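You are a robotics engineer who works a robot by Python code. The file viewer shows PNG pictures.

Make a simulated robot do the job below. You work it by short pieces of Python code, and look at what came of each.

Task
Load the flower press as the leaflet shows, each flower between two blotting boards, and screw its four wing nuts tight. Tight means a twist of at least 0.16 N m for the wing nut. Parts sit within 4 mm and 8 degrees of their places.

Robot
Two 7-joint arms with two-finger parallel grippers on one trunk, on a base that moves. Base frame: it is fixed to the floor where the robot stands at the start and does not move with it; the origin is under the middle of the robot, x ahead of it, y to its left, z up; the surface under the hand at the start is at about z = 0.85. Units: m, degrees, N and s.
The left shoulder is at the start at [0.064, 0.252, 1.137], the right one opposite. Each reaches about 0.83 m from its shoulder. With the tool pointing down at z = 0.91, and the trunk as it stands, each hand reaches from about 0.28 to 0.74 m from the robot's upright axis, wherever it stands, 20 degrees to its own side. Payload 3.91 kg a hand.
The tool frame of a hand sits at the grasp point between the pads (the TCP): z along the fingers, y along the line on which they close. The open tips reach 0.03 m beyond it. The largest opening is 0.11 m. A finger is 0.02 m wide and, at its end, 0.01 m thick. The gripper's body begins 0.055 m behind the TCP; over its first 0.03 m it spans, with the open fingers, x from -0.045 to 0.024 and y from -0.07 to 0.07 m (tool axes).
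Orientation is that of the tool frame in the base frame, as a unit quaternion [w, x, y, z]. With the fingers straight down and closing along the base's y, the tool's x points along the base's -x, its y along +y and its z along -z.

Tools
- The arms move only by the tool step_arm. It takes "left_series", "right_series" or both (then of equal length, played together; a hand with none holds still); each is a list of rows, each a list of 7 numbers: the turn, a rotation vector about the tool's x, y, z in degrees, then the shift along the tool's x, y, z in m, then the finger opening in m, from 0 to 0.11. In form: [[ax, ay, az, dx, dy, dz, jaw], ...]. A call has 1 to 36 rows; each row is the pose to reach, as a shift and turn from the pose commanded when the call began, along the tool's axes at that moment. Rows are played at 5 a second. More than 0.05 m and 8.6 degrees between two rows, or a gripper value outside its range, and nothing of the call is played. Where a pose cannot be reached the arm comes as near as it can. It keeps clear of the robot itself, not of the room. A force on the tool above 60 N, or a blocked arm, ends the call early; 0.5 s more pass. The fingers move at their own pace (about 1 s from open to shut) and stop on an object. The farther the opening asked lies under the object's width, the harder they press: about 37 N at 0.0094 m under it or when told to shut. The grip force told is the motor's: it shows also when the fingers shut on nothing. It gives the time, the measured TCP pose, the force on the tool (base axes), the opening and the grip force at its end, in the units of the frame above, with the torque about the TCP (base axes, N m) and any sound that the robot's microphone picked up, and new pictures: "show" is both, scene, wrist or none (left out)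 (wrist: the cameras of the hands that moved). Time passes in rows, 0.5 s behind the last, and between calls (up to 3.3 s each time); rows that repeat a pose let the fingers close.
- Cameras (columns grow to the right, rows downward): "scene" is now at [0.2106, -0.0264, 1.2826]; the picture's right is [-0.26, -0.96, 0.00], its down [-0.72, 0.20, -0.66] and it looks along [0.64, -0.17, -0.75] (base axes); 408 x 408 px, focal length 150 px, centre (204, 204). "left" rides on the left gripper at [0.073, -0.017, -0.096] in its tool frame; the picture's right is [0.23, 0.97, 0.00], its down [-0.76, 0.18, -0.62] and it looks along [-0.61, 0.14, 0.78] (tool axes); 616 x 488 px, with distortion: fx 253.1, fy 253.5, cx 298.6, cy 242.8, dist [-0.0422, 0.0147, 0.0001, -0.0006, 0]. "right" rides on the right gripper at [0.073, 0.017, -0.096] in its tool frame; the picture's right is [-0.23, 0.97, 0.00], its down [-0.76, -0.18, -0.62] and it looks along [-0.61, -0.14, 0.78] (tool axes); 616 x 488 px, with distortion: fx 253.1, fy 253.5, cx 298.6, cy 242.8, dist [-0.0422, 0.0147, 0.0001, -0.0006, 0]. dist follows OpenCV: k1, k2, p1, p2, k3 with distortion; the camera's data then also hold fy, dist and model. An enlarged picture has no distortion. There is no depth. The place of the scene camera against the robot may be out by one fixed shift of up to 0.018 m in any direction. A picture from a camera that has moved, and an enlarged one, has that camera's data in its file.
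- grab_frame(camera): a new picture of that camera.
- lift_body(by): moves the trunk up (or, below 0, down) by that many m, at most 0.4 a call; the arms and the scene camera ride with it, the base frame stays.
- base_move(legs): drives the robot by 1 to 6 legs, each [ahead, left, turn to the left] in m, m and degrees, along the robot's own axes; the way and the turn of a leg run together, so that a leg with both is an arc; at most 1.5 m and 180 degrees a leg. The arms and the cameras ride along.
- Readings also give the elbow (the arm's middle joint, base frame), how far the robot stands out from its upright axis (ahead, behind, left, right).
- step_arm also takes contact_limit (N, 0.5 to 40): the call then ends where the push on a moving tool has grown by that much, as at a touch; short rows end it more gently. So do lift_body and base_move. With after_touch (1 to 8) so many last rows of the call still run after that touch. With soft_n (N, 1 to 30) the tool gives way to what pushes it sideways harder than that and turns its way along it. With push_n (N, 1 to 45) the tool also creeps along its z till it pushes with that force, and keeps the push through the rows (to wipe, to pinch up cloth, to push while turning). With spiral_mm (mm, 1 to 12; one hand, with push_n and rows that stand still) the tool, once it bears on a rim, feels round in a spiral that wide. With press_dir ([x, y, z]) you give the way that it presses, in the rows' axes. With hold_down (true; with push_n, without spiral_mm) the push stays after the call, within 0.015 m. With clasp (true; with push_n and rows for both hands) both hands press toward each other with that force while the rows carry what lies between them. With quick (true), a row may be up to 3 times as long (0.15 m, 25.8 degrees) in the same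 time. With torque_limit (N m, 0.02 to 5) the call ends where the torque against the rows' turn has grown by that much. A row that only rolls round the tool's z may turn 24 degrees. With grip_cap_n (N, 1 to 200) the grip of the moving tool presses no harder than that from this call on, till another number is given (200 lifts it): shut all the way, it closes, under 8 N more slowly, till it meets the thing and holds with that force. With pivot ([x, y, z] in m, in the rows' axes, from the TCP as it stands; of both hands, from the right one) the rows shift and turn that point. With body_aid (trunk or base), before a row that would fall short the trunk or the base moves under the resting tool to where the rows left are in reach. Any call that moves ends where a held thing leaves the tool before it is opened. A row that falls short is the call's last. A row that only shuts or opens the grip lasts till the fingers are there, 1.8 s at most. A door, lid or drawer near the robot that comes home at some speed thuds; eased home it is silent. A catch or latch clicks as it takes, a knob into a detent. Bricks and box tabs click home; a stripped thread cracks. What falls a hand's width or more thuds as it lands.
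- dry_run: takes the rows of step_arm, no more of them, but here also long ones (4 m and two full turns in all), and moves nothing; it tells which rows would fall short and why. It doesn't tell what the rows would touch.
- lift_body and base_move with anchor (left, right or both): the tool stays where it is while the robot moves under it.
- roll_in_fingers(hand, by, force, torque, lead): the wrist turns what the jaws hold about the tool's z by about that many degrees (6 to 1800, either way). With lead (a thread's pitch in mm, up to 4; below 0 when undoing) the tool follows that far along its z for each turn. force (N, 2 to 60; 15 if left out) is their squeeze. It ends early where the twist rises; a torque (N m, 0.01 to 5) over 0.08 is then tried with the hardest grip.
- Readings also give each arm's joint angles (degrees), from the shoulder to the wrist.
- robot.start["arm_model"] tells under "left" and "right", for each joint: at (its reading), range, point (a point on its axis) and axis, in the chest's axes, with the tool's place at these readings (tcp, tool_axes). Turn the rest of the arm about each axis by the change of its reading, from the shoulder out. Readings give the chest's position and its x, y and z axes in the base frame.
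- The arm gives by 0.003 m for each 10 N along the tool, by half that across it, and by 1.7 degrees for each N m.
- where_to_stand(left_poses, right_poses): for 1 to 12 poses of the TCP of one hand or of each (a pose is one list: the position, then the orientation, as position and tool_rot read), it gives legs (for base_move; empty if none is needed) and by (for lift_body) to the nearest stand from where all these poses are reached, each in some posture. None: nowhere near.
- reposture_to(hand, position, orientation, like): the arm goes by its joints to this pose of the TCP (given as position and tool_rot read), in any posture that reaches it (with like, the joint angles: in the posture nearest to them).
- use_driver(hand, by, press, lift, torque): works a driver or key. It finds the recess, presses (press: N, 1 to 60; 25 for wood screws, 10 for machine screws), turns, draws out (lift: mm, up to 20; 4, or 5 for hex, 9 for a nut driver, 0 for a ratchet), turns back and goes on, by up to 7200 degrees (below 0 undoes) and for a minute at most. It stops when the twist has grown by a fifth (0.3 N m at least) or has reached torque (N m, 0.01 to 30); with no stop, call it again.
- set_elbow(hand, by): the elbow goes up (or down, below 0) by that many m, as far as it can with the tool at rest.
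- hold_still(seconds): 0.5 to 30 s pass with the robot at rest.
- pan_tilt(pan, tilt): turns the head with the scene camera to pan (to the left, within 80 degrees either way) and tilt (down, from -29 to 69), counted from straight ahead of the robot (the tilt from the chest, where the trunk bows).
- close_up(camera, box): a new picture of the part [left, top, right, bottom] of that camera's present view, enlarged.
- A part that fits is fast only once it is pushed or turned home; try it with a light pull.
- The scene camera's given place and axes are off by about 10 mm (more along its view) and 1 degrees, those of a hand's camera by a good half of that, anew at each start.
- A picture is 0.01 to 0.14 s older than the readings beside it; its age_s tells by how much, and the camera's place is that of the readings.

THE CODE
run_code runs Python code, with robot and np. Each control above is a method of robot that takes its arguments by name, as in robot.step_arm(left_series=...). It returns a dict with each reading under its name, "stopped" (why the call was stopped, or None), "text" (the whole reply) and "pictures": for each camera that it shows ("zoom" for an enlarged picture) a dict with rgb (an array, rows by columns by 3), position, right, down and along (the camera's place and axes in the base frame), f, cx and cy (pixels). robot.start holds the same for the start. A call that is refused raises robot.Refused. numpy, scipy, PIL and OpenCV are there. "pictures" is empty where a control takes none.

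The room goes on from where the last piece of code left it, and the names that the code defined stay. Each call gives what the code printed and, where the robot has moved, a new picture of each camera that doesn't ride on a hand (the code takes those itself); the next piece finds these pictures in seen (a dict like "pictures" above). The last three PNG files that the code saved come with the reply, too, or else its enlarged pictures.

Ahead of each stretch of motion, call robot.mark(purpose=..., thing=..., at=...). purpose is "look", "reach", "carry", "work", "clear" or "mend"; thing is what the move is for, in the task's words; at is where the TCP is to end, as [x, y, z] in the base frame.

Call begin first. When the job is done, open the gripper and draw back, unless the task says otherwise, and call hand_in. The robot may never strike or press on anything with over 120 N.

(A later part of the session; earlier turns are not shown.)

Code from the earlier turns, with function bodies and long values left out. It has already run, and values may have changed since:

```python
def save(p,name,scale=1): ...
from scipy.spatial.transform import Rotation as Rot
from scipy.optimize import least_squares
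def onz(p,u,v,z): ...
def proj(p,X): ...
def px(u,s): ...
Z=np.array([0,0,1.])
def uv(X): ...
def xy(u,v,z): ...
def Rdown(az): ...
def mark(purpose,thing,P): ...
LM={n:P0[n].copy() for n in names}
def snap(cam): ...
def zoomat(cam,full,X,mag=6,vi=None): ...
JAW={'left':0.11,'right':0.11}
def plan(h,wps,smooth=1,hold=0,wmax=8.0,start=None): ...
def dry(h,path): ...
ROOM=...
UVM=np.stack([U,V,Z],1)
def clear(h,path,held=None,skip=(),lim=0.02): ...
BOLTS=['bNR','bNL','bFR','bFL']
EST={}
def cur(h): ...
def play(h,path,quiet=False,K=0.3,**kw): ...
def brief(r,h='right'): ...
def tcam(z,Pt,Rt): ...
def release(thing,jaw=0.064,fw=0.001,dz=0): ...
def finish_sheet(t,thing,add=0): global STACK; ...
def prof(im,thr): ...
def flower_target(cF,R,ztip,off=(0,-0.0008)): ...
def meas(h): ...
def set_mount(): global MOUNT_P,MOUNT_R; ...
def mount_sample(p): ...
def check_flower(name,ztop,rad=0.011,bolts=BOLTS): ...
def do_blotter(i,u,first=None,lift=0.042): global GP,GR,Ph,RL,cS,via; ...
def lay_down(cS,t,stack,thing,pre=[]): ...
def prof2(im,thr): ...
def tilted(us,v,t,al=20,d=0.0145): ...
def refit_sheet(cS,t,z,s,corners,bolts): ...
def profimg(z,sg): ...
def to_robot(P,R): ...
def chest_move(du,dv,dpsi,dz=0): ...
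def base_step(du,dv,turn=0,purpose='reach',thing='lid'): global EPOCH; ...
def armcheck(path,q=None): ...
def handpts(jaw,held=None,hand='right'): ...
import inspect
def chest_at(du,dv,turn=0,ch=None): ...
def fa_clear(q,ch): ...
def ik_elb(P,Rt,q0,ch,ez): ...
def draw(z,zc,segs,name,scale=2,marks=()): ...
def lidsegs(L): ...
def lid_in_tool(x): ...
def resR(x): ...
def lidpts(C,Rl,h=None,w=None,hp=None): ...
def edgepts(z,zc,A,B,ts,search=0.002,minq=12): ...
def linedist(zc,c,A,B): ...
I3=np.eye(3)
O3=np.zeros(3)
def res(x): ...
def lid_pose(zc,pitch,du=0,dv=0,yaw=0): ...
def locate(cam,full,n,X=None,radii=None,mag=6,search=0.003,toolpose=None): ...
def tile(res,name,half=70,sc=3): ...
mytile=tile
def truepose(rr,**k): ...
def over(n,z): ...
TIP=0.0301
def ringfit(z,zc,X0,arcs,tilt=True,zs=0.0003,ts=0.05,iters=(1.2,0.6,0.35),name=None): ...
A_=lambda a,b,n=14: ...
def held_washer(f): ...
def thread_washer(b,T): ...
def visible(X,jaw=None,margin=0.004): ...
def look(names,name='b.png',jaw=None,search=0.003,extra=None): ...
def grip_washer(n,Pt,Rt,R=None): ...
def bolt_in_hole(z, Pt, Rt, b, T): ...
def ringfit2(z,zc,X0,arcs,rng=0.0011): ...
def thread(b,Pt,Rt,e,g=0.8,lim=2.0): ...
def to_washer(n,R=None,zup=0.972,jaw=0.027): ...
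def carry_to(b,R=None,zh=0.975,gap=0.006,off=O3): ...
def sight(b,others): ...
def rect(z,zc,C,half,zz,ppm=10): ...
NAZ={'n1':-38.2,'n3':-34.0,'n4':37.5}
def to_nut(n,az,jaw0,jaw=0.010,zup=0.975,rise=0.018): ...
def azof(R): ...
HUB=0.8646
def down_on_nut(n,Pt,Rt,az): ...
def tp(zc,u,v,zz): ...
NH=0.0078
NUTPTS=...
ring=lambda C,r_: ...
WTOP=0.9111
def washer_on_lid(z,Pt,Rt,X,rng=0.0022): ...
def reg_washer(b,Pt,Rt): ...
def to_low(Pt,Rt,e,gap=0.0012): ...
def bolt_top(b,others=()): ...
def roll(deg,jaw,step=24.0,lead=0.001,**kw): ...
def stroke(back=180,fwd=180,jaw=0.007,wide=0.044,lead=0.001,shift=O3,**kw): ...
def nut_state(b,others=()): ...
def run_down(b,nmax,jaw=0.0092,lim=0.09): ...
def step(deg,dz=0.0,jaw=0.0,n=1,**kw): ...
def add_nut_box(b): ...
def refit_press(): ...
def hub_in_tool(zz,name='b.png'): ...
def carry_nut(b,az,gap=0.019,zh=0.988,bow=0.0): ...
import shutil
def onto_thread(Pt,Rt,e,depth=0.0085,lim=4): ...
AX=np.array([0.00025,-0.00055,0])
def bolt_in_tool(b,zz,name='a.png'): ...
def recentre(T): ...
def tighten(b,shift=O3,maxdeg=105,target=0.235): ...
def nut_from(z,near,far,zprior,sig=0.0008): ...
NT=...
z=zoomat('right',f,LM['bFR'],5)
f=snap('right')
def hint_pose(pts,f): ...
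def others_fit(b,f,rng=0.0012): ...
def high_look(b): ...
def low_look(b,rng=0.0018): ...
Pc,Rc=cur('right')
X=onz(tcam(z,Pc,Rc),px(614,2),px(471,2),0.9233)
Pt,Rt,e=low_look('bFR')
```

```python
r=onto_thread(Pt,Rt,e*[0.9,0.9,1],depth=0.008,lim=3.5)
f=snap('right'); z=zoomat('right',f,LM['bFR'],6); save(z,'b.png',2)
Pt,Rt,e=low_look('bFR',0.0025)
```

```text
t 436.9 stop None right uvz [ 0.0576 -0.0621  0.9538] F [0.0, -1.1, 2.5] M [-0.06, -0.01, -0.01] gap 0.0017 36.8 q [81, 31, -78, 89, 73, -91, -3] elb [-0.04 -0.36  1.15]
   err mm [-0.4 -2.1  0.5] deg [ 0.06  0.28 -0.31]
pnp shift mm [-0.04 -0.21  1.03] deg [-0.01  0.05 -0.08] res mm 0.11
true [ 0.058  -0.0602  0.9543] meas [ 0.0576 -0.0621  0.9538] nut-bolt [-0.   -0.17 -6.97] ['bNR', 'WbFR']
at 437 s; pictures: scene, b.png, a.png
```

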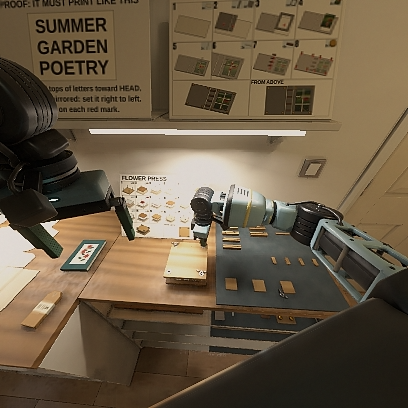

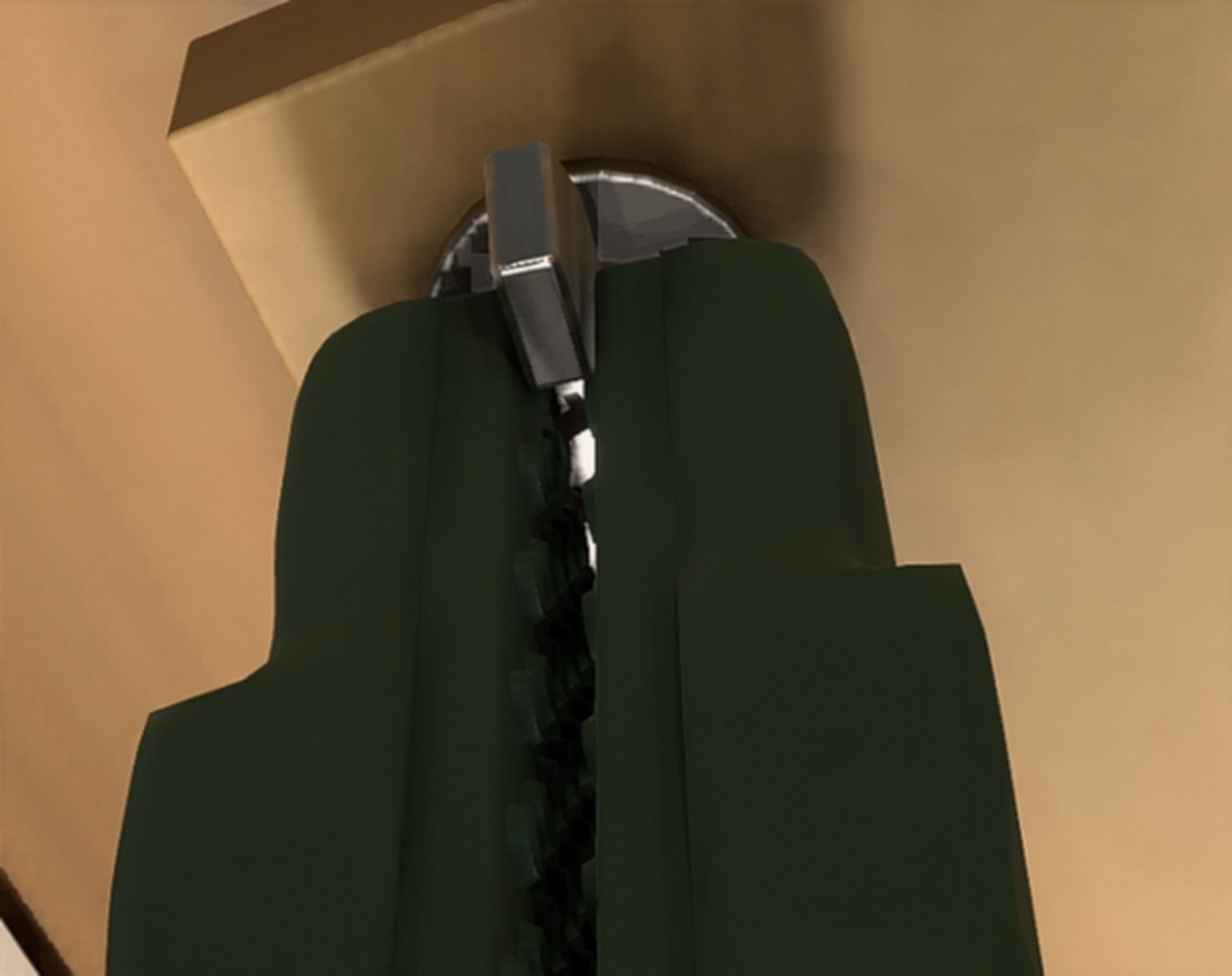

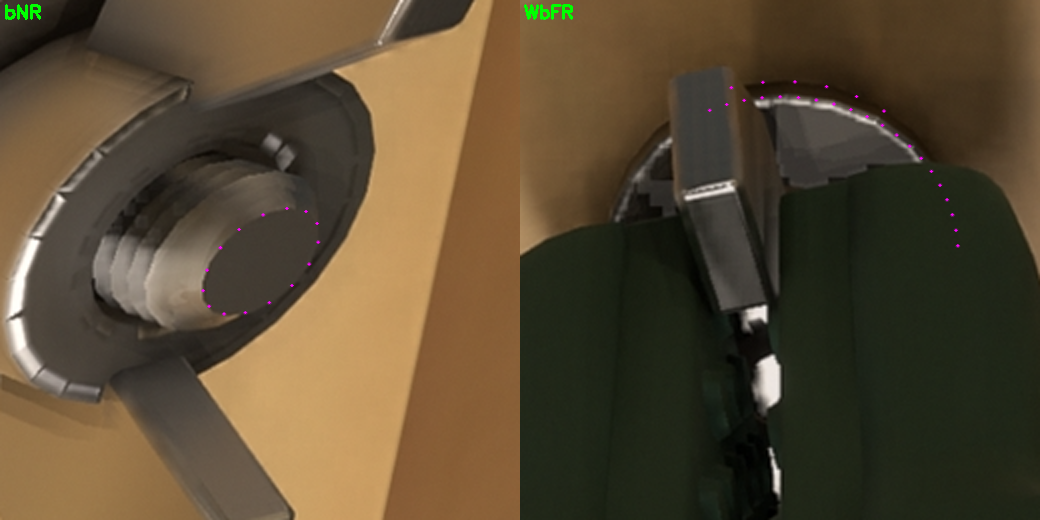

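```python
EST['right']=(Pt-0.0007*Z,Rt)
mark('work','wing nut',over('bFR',0.944))
r=roll(160,0.0,lead=0.0,torque_limit=0.12)
assert not r['stopped']
F=np.array(r['right_contact_force']); Rc=cur('right')[1]; sh=(Rc.T@F)*[0.00015,0.00015,0]*(np.linalg.norm(F[:2])>1.2)+[0,0,0.0053]; print(sh)
r=stroke(fwd=0,jaw=0.005,shift=sh)
T,dz=bolt_in_tool('bFR',cur('right')[0][2]-0.9233)
```

```text
t 439.6 stop None right uvz [ 0.057  -0.0602  0.955 ] F [0.5, 1.5, 3.6] M [-0.02, -0.01, 0.0] gap 0.0017 36.6 q [69, 27, -61, 89, 61, -102, 153] elb [-0.05 -0.35  1.1 ]
[0.0002 0.0001 0.0053]
t 443.9 stop None right uvz [ 0.0572 -0.0612  0.9471] F [0.3, 0.0, -0.3] M [0.02, -0.02, 0.01] gap 0.0121 22.7 q [81, 31, -80, 88, 73, -89, -23] elb [-0.04 -0.36  1.15]
bolt in tool [-0.2  -0.75 25.03] hub below 0.5
at 444 s; pictures: scene, a.png
```

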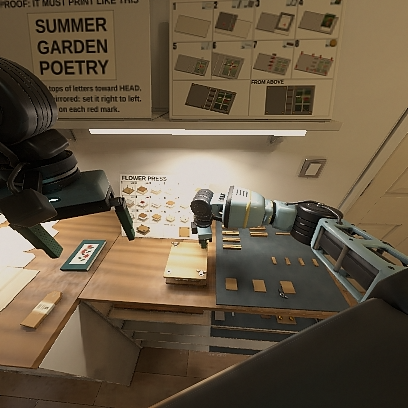

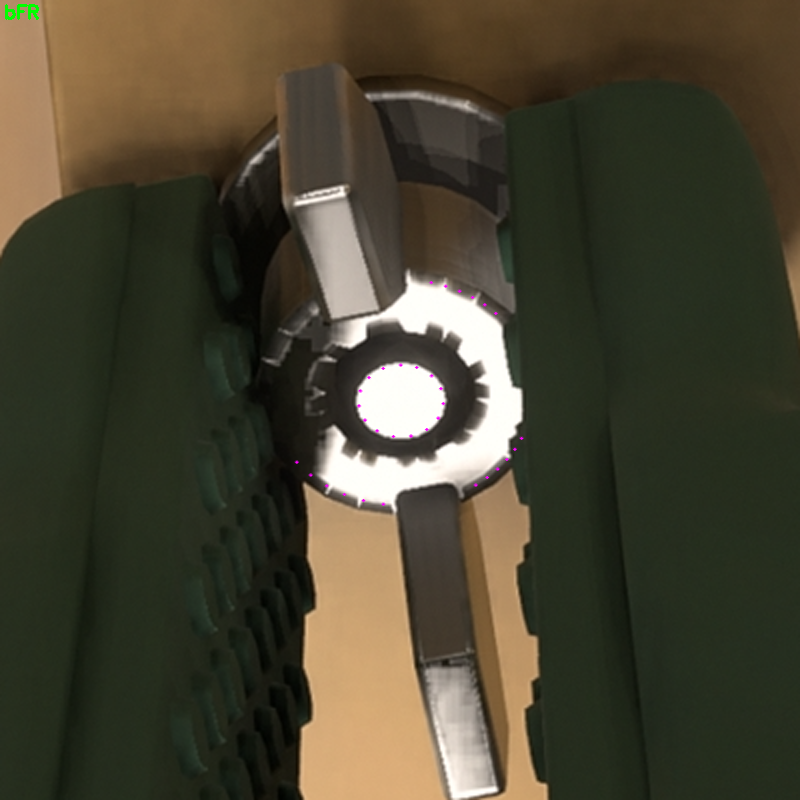

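```python
r=roll(180,0.005)
for i in range(5):
    F=np.array(r['right_contact_force']); sh=(cur('right')[1].T@F)*[0.00008,0.00008,0]*(np.linalg.norm(F[:2])>2.0)
    r=stroke(jaw=0.005,shift=sh)
    if r['stopped'] or abs(r['right_moment'][2])>0.13 or np.linalg.norm(r['right_contact_force'])>7: print('break',i); break
T,dz=bolt_in_tool('bFR',cur('right')[0][2]-0.9233)
```

```text
t 446.0 stop None right uvz [ 0.0562 -0.0605  0.9463] F [-0.3, 0.4, -0.4] M [0.0, -0.01, 0.04] gap 0.0121 21.9 q [68, 26, -60, 89, 60, -101, 152] elb [-0.06 -0.34  1.09]
t 451.7 stop None right uvz [ 0.0578 -0.0616  0.9458] F [0.3, -1.1, -0.3] M [-0.01, -0.02, 0.05] gap 0.0121 22.5 q [69, 27, -62, 88, 61, -101, 153] elb [-0.06 -0.35  1.09]
t 457.5 stop None right uvz [ 0.0567 -0.0605  0.9465] F [-0.6, -0.2, 2.6] M [-0.07, 0.02, 0.01] gap 0.0114 20.3 q [69, 26, -61, 88, 60, -101, 153] elb [-0.06 -0.35  1.09]
t 462.9 stop None right uvz [ 0.057  -0.0603  0.9455] F [0.1, 0.2, -0.7] M [0.0, 0.0, 0.05] gap 0.0113 24.4 q [68, 27, -61, 88, 61, -101, 152] elb [-0.06 -0.35  1.09]
t 468.3 stop None right uvz [ 0.0576 -0.062   0.9442] F [-0.8, -0.4, 2.0] M [0.02, 0.01, 0.03] gap 0.0113 24.9 q [69, 27, -62, 88, 61, -100, 153] elb [-0.06 -0.35  1.09]
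t 473.4 stop None right uvz [ 0.0575 -0.0617  0.944 ] F [-1.4, 0.4, 0.0] M [0.02, 0.0, 0.02] gap 0.0113 24.9 q [69, 27, -62, 88, 61, -100, 153] elb [-0.06 -0.35  1.09]
bolt in tool [ 0.1  -0.6  22.03] hub below 3.85
at 473 s; pictures: scene, a.png
```

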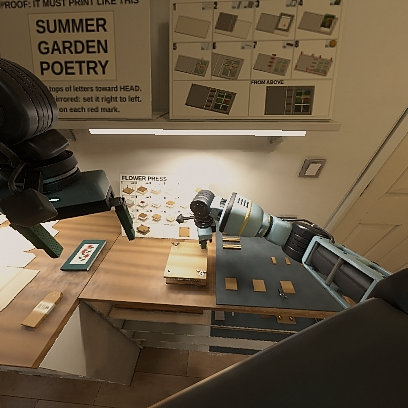

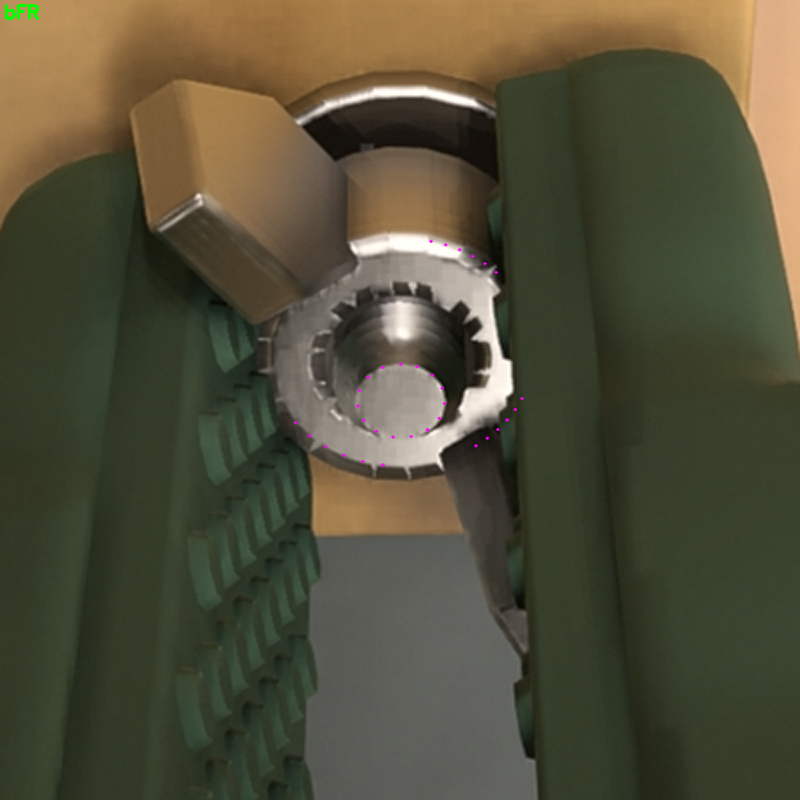

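```python
r=stroke(fwd=0,jaw=0.005)
r=roll(180,0.005,step=20,torque_limit=0.1)
if not r['stopped']:
    r=tighten('bFR')
print('az',azof(meas('right')[1]))
T,dz=bolt_in_tool('bFR',meas('right')[0][2]-0.9233)
s=snap('scene'); zs=zoomat('scene',s,xy(0,0,0.91),6); save(zs,'b.png',2)
```

```text
t 476.8 stop None right uvz [ 0.0576 -0.0615  0.9437] F [0.2, 0.0, 0.7] M [-0.02, -0.03, 0.01] gap 0.0113 25.2 q [81, 30, -80, 88, 73, -89, -23] elb [-0.04 -0.36  1.15]
t 479.0 stop None right uvz [ 0.0574 -0.0605  0.9444] F [-0.6, -3.2, -0.2] M [-0.06, 0.01, 0.05] gap 0.0113 24.3 q [69, 27, -62, 88, 61, -100, 153] elb [-0.06 -0.35  1.09]
t 482.4 stop None right uvz [ 0.0562 -0.0604  0.9441] F [0.9, -0.4, 0.8] M [-0.01, 0.01, -0.01] gap 0.011 37.5 q [82, 30, -81, 88, 74, -88, -22] elb [-0.04 -0.36  1.15]
t 484.5 stop stopped in row 8 (right hand): the torque grew by the amount asked; the commanded pose is now the measured one right uvz [ 0.0565 -0.0603  0.9441] F [0.0, 0.4, 0.9] M [-0.02, 0.0, 0.0] gap 0.011 36.9 q [81, 30, -79, 88, 72, -90, -3] elb [-0.04 -0.36  1.15]
    ['stopped in row 8 (right hand): the torque grew by the amount asked; the commanded pose is now the measured one']
az 260.2
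t 485.0 az 257.6 F [0.5, -0.8, 1.9] M [0.02, 0.02, 0.14] gap 0.011 37.0 None []
t 485.5 az 254.7 F [-0.5, -2.3, 2.7] M [0.01, 0.01, 0.17] gap 0.011 37.3 None []
t 485.9 az 253.0 F [-0.3, -1.0, 3.0] M [0.01, -0.02, 0.19] gap 0.011 37.0 None []
t 486.4 az 250.6 F [-0.7, -1.8, 2.7] M [-0.02, -0.02, 0.17] gap 0.011 36.7 None []
t 486.8 az 249.0 F [0.1, -0.9, 2.6] M [0.03, -0.01, 0.18] gap 0.011 37.4 None []
t 487.4 az 246.7 F [3.1, -2.4, 2.6] M [0.0, 0.0, 0.26] gap 0.0111 37.1 None []
az 246.67474596932772
bolt in tool [ 1.3 -0.6 20.8] hub below 4.55
at 487 s; pictures: scene, a.png, b.png
```

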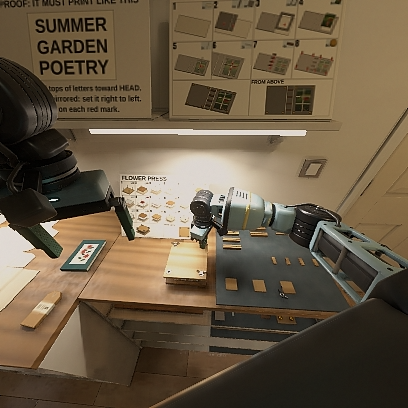

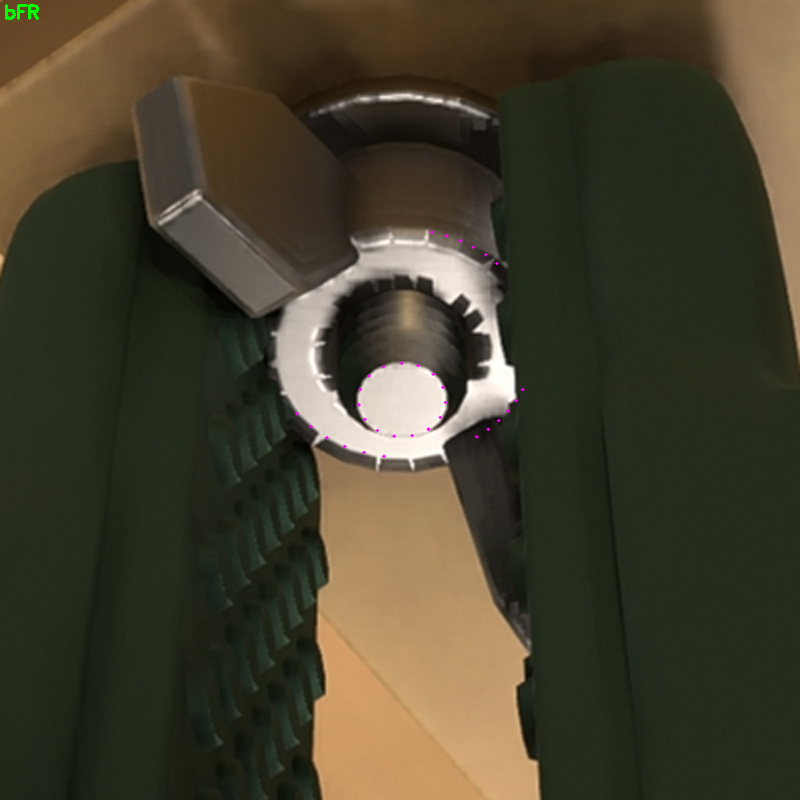

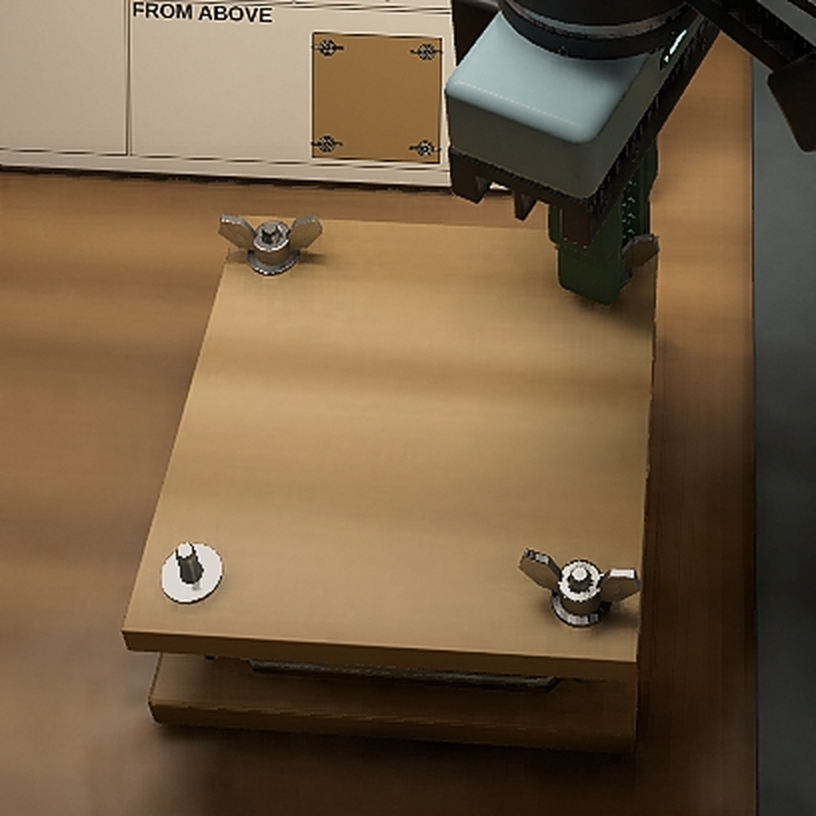

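```python
r=step(3,0.0006); r=step(2.5)
s=snap('scene'); rs={n:locate('scene',s,n,search=0.003) for n in ['bNL','n4']}
for n,d_ in rs.items(): print(n,np.round((d_['X']-LM[n])@UVM*1000,2)[:2],round(d_['q'],1))
mytile(rs,'a.png',50,4)
```

```text
t 487.8 az 244.0 F [1.7, -1.1, 3.7] M [0.01, 0.04, 0.31] gap 0.0111 37.1 None []
t 488.5 az 241.3 F [2.2, -2.5, 2.7] M [-0.03, -0.05, 0.32] gap 0.0111 37.3 None []
bNL [-0.68 -0.58] 2.4
n4 [0.59 0.27] 1.6
at 488 s; pictures: scene, a.png
```

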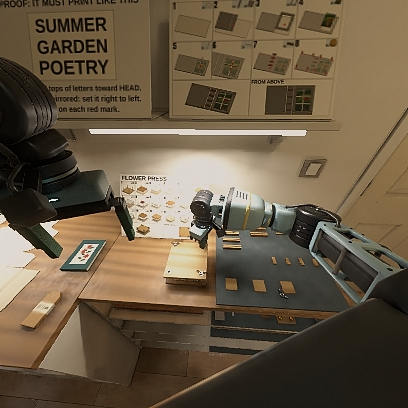

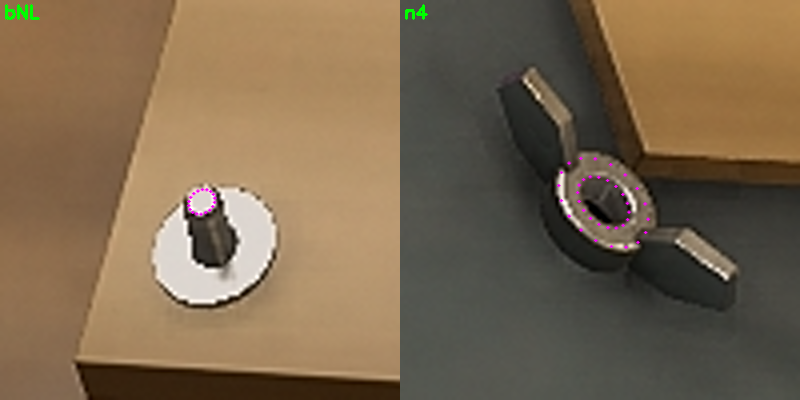

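```python
Pm,Rm=meas('right'); Rc=Rdown(azof(Rm)); Pc=over('bFR',0.9435)-Rc@AX; EST['right']=(Pc,Rc)
path=to_nut('n4',180+NAZ['n4'],0.02,jaw=0.009,zup=0.985,rise=0.024)
clear('right',path[1:],skip=('bFR',),lim=0.03); armcheck(path); print(dry('right',path))
mark('clear','wing nut',Pc+0.024*Z); r=play('right',[(Pc+0.001*Z,Rc,0.02)],K=0)
add_nut_box('bFR')
mark('reach','wing nut',over('n4',HUB+TIP)); r=play('right',path,K=0.1)
s=snap('scene'); zs=zoomat('scene',s,xy(0,0,0.91),6); save(zs,'a.png',2)
f=snap('right'); save(f,'c.png',1.5); z=zoomat('right',f,LM['n4'],5); save(z,'b.png',2)
```

```text
clearance mm: {'fing-n4': (5.8, 13), 'fing-plid': (11.5, 0), 'fing-blockQ': (16.3, 13), 'body-leaf2': (21.6, 0), 'fing-stack': (22.5, 0), 'fing-mat': (24.3, 13)} rows 15
forearm clearance (0.087, 'leaf3', 0, 0.25) end q [ 60.  85. -80. 136.  64. -71.  39.] err 0.0 elbow [-0.1903 -0.6162  1.2122]
every row is in reach
t 489.6 stop None right uvz [ 0.0563 -0.0609  0.9427] F [-0.3, 0.2, -0.3] M [0.0, -0.01, 0.02] gap 0.0201 0.0 q [79, 30, -77, 89, 71, -91, 16] elb [-0.04 -0.36  1.14]
   err mm [-1.7 -0.8 -1.8] deg [ 0.07 -0.09 -0.36]
t 492.9 stop None right uvz [-0.0994 -0.3414  0.911 ] F [0.0, 0.4, 0.0] M [-0.02, 0.0, -0.02] gap 0.0098 0.2 q [57, 85, -78, 137, 64, -71, 39] elb [-0.19 -0.62  1.21]
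   err mm [-3.4  0.9 -0.3] deg [ 0.21  0.09 -0.49]
at 493 s; pictures: scene, a.png, c.png, b.png
```

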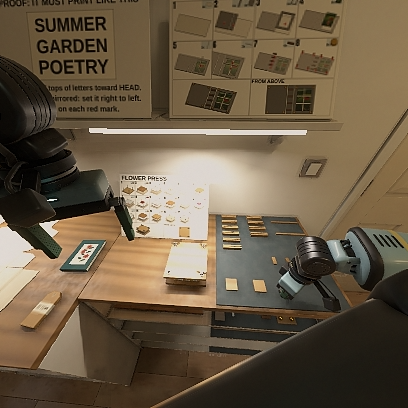

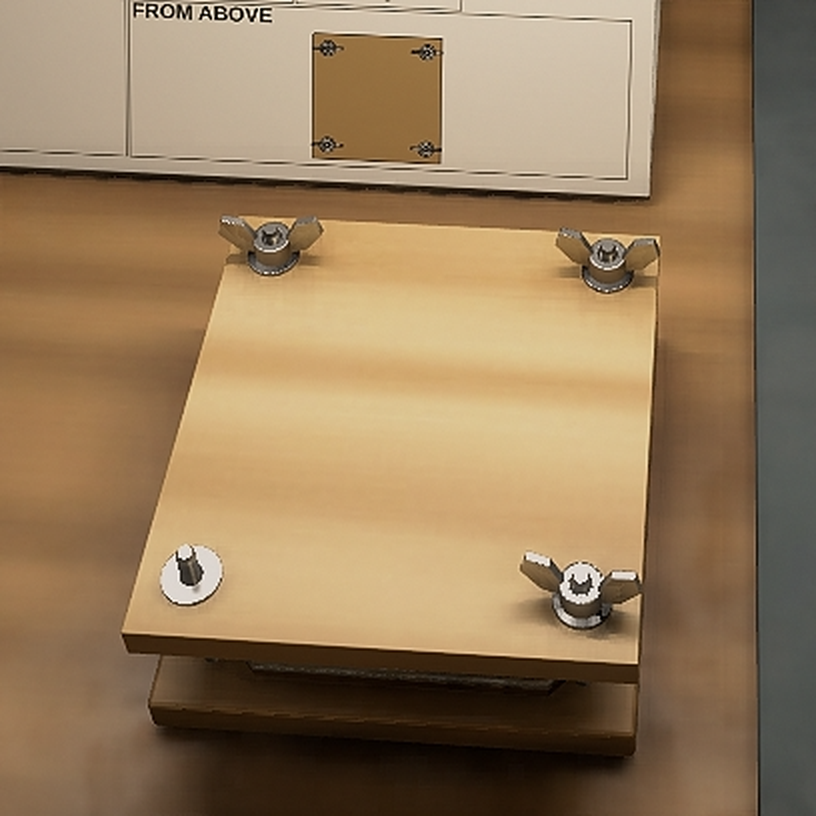

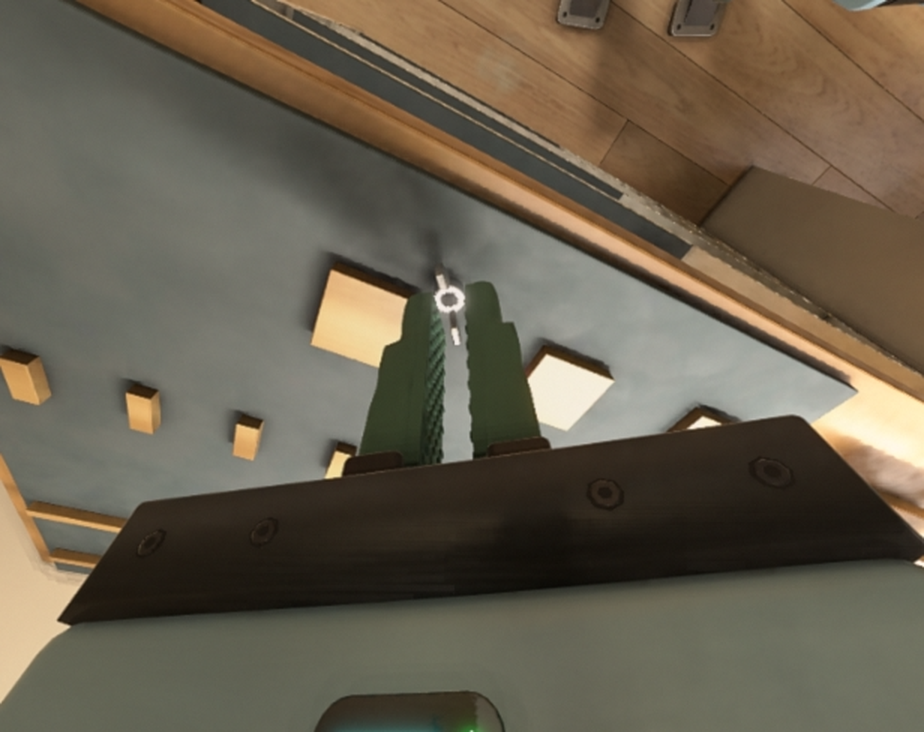

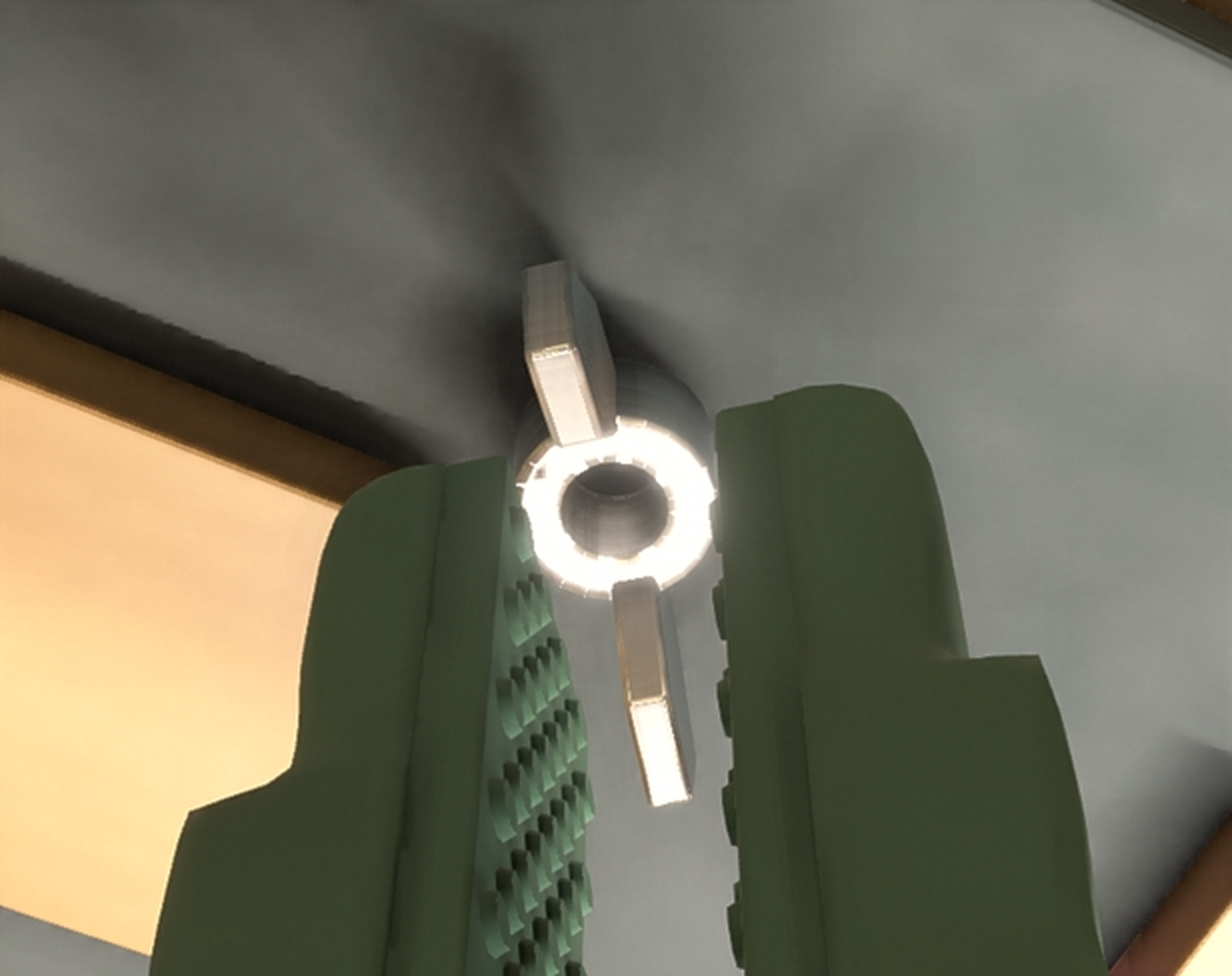

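```python
Pc,Rc=cur('right'); Xn,yw=nut_from(z,(551,351),(672,804),Pc[2]-HUB,0.0012)
Pt=LM['n4']-Rc@Xn; EST['right']=(Pt,Rc); print(np.round((Pt-Pc)@UVM*1000,2))
R=Rdown(azof(Rc)-yw); Pg=over('n4',HUB+TIP+0.0009)-R@AX
r=play('right',plan('right',[(np.r_[Pg[:2],Pt[2]-0.003],R,0.009,0.02,1),(Pg+0.003*Z,R,0.009,0.025),(Pg,R,0.009,0.01)],smooth=0,hold=1),contact_limit=3,K=0)
f=snap('right'); z=zoomat('right',f,LM['n4'],5); save(z,'b.png',2)
```

```text
z by span 44.47 prior 46.67 mid [-2.45 -3.16 44.8 ] hole [-2.2  -3.26 44.8 ] yaw in tool -0.4
[-3.45  1.03 -1.9 ]
t 494.3 stop None right uvz [-0.0941 -0.3417  0.8952] F [-0.3, 0.8, 0.2] M [-0.04, 0.0, -0.01] gap 0.0098 0.0 q [56, 84, -78, 135, 62, -70, 38] elb [-0.19 -0.61  1.21]
   err mm [ 2.1 -0.  -0.4] deg [ 0.26 -0.01 -0.26]
at 494 s; pictures: scene, b.png
```

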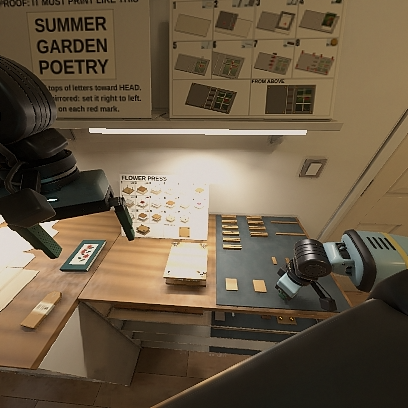

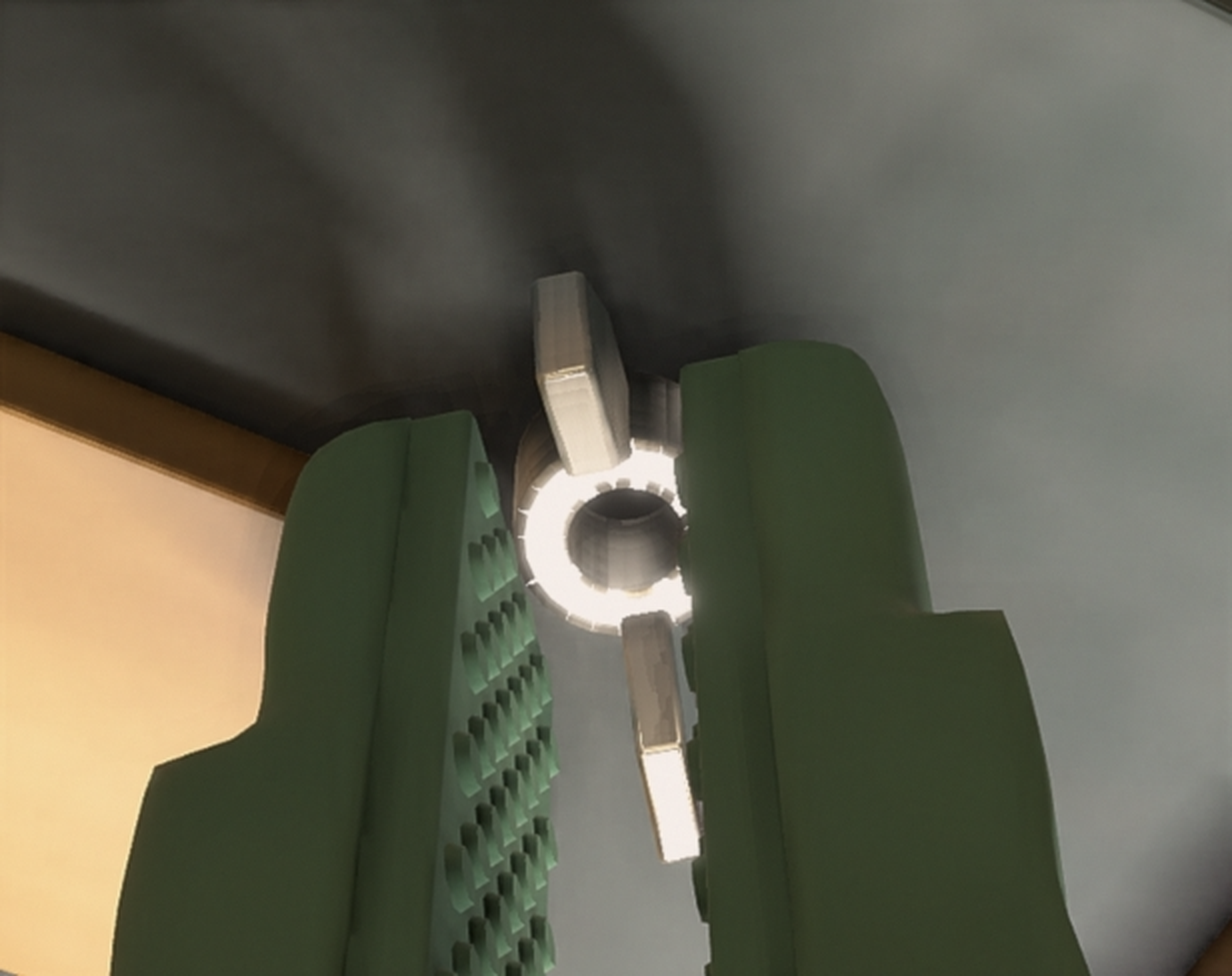

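```python
Xn,yw=nut_from(z,(566,373),(682,859),0.031,0.0007)
Rc=R; Pt=LM['n4']-Rc@Xn; EST['right']=(Pt,Rc); zc=tcam(z,O3,I3); tip0=tp(zc,px(566,2),px(373,2),Xn[2]-0.0094)
P1=Pt+Rc@((Xn-AX)*[1,1,0]); print('shift',np.round((Xn-AX)*1000,2))
r=play('right',[(P1,Rc,0.009),(P1,Rc,0.0),(P1,Rc,0.0)],K=0)
f=snap('right'); z=zoomat('right',f,LM['n4'],5); save(z,'b.png',2); print(np.round(tip0*1000,2))
```

```text
z by span 30.2 prior 31.0 mid [ 0.13  0.16 30.47] hole [ 0.43  0.11 30.47] yaw in tool 0.6
shift [ 0.03  0.69 30.47]
t 495.2 stop None right uvz [-0.0944 -0.3417  0.8951] F [-0.3, 0.4, 0.4] M [0.02, 0.0, -0.02] gap 0.0022 37.0 q [56, 84, -78, 135, 62, -70, 38] elb [-0.19 -0.61  1.21]
   err mm [1.8 0.  0.1] deg [ 0.31  0.14 -0.26]
[16.02  0.32 21.07]
at 495 s; pictures: scene, b.png
```

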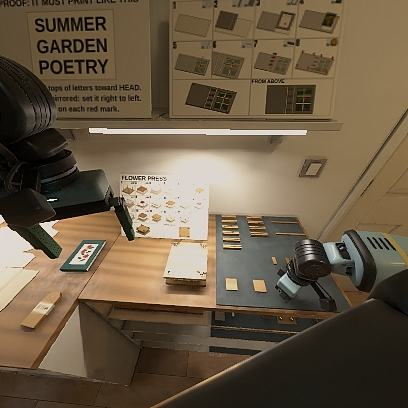

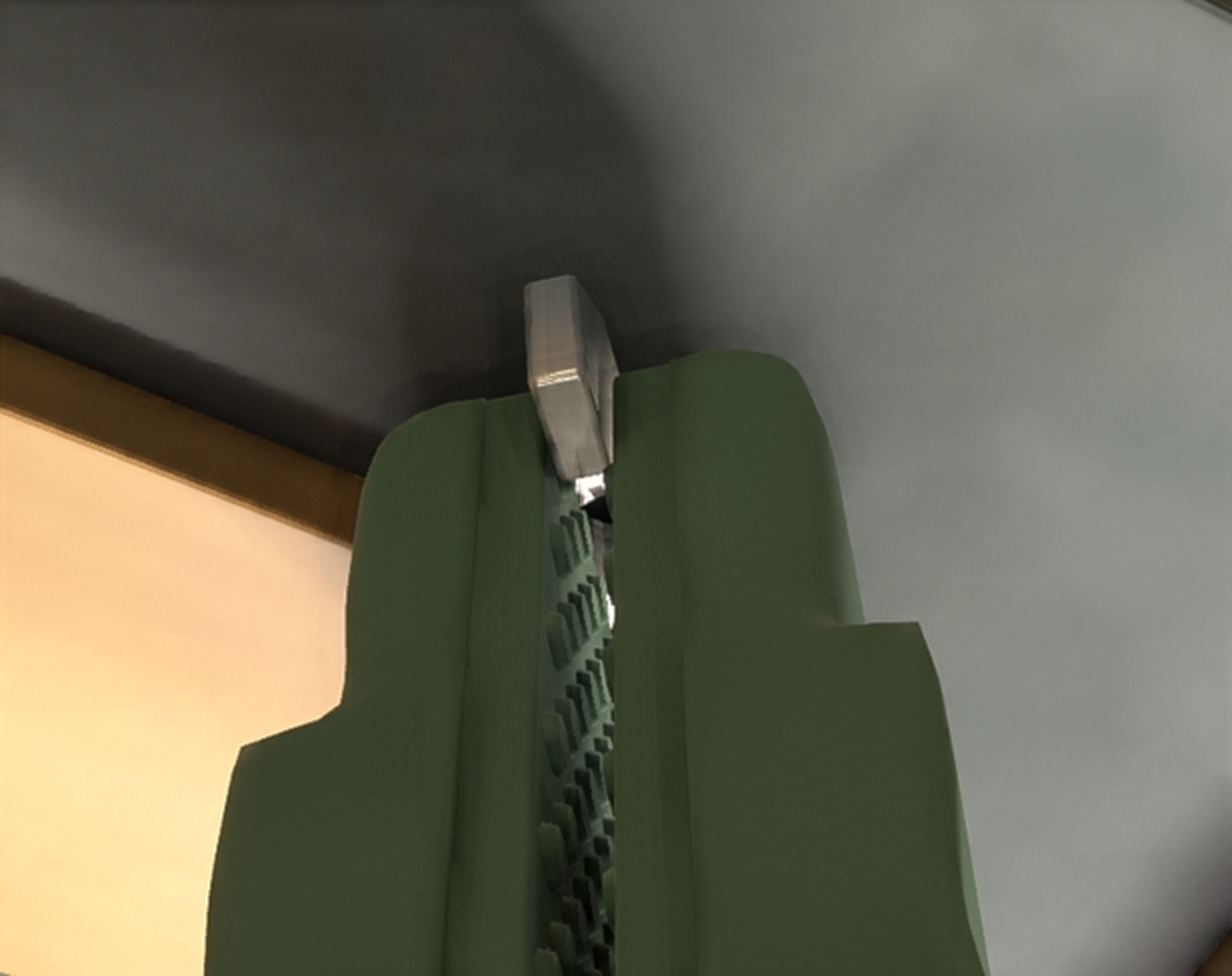

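```python
import inspect
NT=np.array([0.0003,-0.00055,0.0305])
path,Ph=carry_nut('bNL',260)
for p in path: print(np.round(uv(p[0]),4), round(azof(p[1]),1), p[2])
print(clear('right',path[1:],NUTPTS,skip=('n4',),lim=0.04))
print(dry('right',path))
```

```text
[-0.0962 -0.3417  0.898 ] 217.8 0.0
[-0.0961 -0.3411  0.9085] 218.1 0.0
[-0.0959 -0.3388  0.9268] 219.4 0.0
[-0.095  -0.3289  0.9475] 221.8 0.0
[-0.0927 -0.3055  0.964 ] 225.2 0.0
[-0.0897 -0.2736  0.9765] 229.0 0.0
[-0.0864 -0.2387  0.9852] 232.8 0.0
[-0.0828 -0.201   0.988 ] 236.7 0.0
[-0.0791 -0.1617  0.988 ] 240.6 0.0
[-0.0754 -0.1225  0.988 ] 244.4 0.0
[-0.0717 -0.0833  0.988 ] 248.0 0.0
[-0.068  -0.0441  0.988 ] 251.3 0.0
[-0.0642 -0.0049  0.988 ] 254.5 0.0
[-0.061   0.0288  0.9875] 257.4 0.0
[-0.0592  0.0485  0.9852] 259.2 0.0
[-0.0585  0.0555  0.982 ] 259.9 0.0
[-0.0584  0.0568  0.9806] 260.0 0.0
[-0.0584  0.0568  0.9806] 260.0 0.0
[-0.0584  0.0568  0.9806] 260.0 0.0
clearance mm: {'held-blockQ': (5.9, 0), 'fing-blockQ': (6.8, 0), 'held-mat': (7.4, 0), 'held-table': (13.4, 0), 'fing-mat': (14.8, 0), 'held-bNL': (19.2, 15), 'fing-table': (20.8, 0), 'held-bNR': (21.1, 9), 'wrist-otherhand': (24.4, 14), 'fing-bNL': (26.6, 15), 'fing-bNR': (28.5, 9), 'held-plid': (34.2, 15), 'fing-blockP': (39.9, 0)} rows 18
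None
every row is in reach
at 495 s; pictures: scene
```

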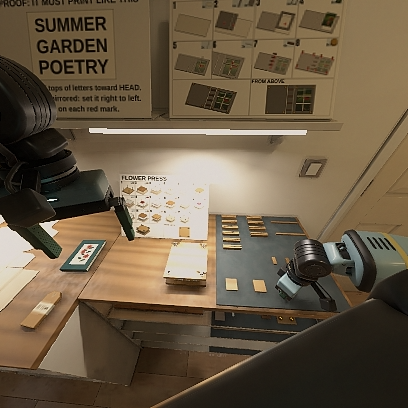

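```python
mark('carry','wing nut',over('bNL',0.9233+NT[2]))
r=play('right',path,K=0.1)
ROOM.pop('n4',None)
print(brief(r) if r is not None else None)
Pc,Rc=cur('right')[:2]
print(np.round(uv(Pc),4),azof(Rc))
f=snap('right')
save(f,'a.png',1.5)
z=zoomat('right',f,LM['bNL'],5)
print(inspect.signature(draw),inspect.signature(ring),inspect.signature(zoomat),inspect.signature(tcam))
```

```text
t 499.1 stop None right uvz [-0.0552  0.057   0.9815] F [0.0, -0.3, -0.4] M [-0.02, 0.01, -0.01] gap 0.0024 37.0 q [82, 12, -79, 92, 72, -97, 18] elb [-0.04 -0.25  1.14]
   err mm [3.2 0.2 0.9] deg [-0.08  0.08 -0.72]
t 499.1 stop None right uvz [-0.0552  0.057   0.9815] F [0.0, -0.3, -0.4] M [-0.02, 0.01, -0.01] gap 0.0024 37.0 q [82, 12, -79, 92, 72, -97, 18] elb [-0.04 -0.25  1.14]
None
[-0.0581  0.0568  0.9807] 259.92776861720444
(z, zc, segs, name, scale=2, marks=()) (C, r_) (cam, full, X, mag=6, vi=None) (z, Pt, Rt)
at 499 s; pictures: scene, a.png
```

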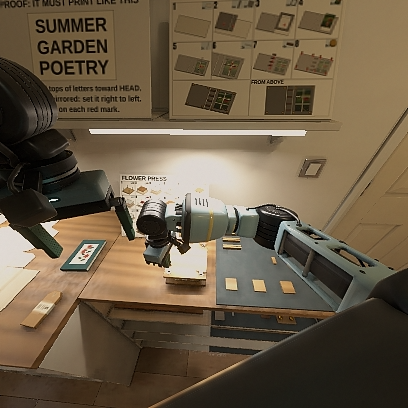

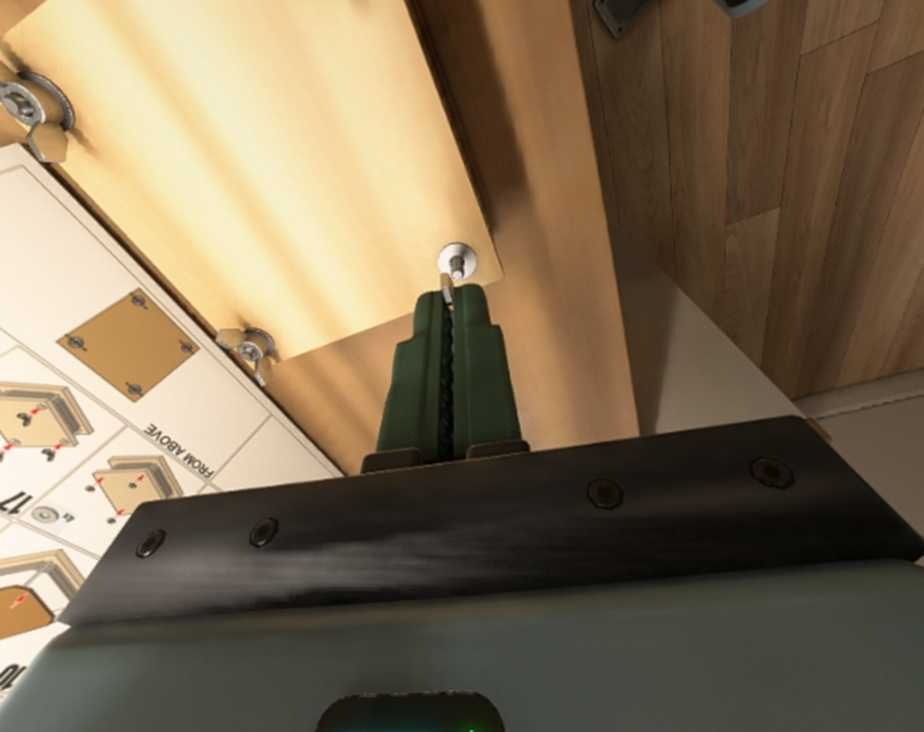

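```python
Pm,Rm=meas('right')[:2]
print(np.round(uv(Pm),4),azof(Rm))
zc=tcam(z,Pc,Rc)
draw(z,zc,[],'b.png',marks=list(ring(LM['bNL'],0.0025))+[LM['bNL']])
```

```text
[-0.0552  0.057   0.9815] 259.2777338650094
at 499 s; pictures: b.png
```

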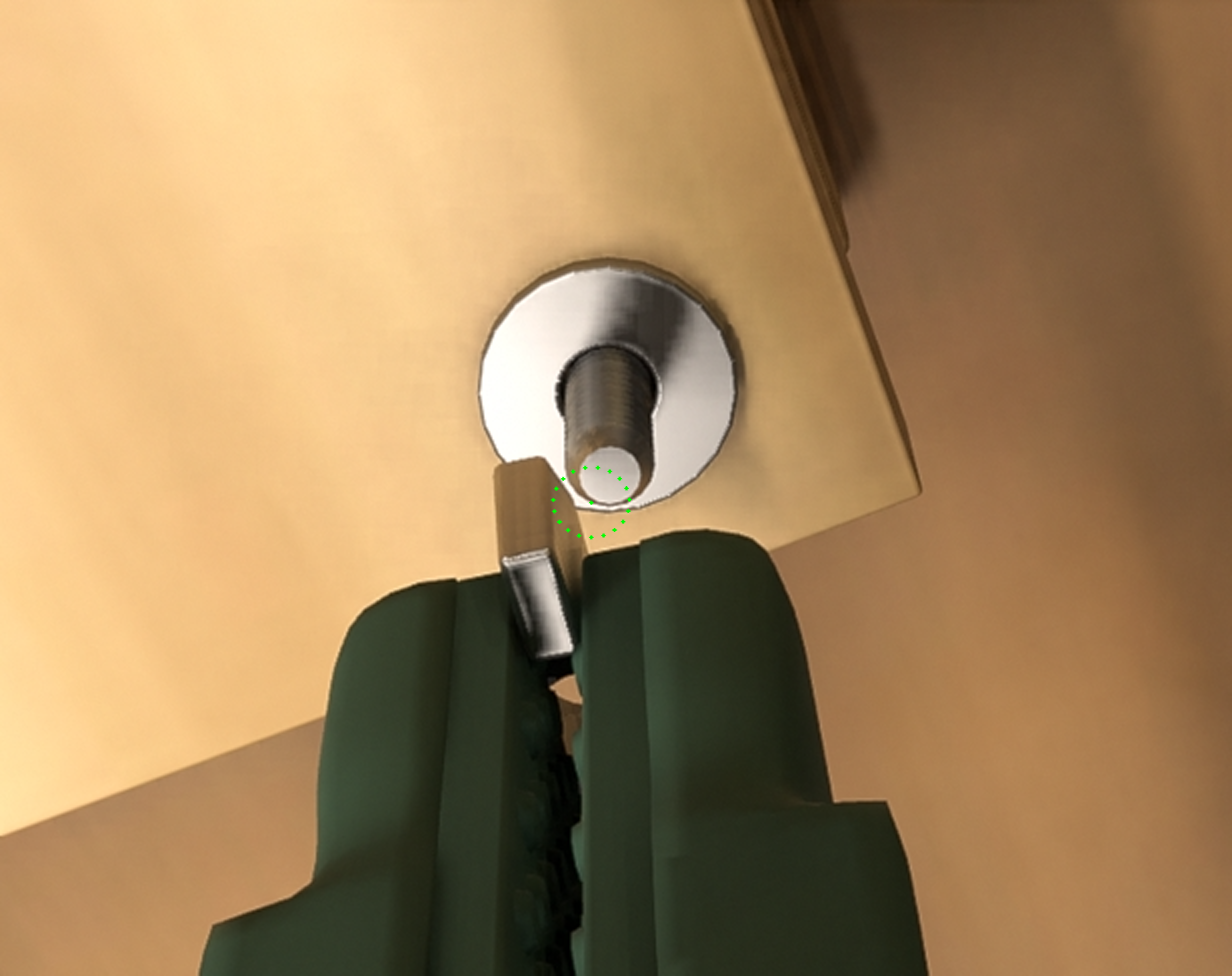

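```python
X=onz(tcam(z,Pc,Rc),px(609.5,2),px(475,2),0.9233); print(np.round((X-LM['bNL'])@UVM*1000,2))
EST['right']=(Pc-(X-LM['bNL']),Rc)
Pt,Rt,e=high_look('bNL')
print(azof(Rt), np.round(Rt[:,2]@UVM,4))
```

```text
[-1.84 -1.31 -0.  ]
pnp shift mm [-0.14 -0.57  1.3 ] deg [-0.01 -0.01 -0.09] res mm 0.04
true [-0.0564  0.0576  0.982 ] meas [-0.0552  0.057   0.9815] washer-bolt [  0.22  -0.26 -12.2 ] nut-bolt [ 1.99  0.78 20.39] ['bFL', 'bNL']
259.8378901160565 [ 0.0001 -0.0003 -1.    ]
at 499 s; pictures: a.png
```

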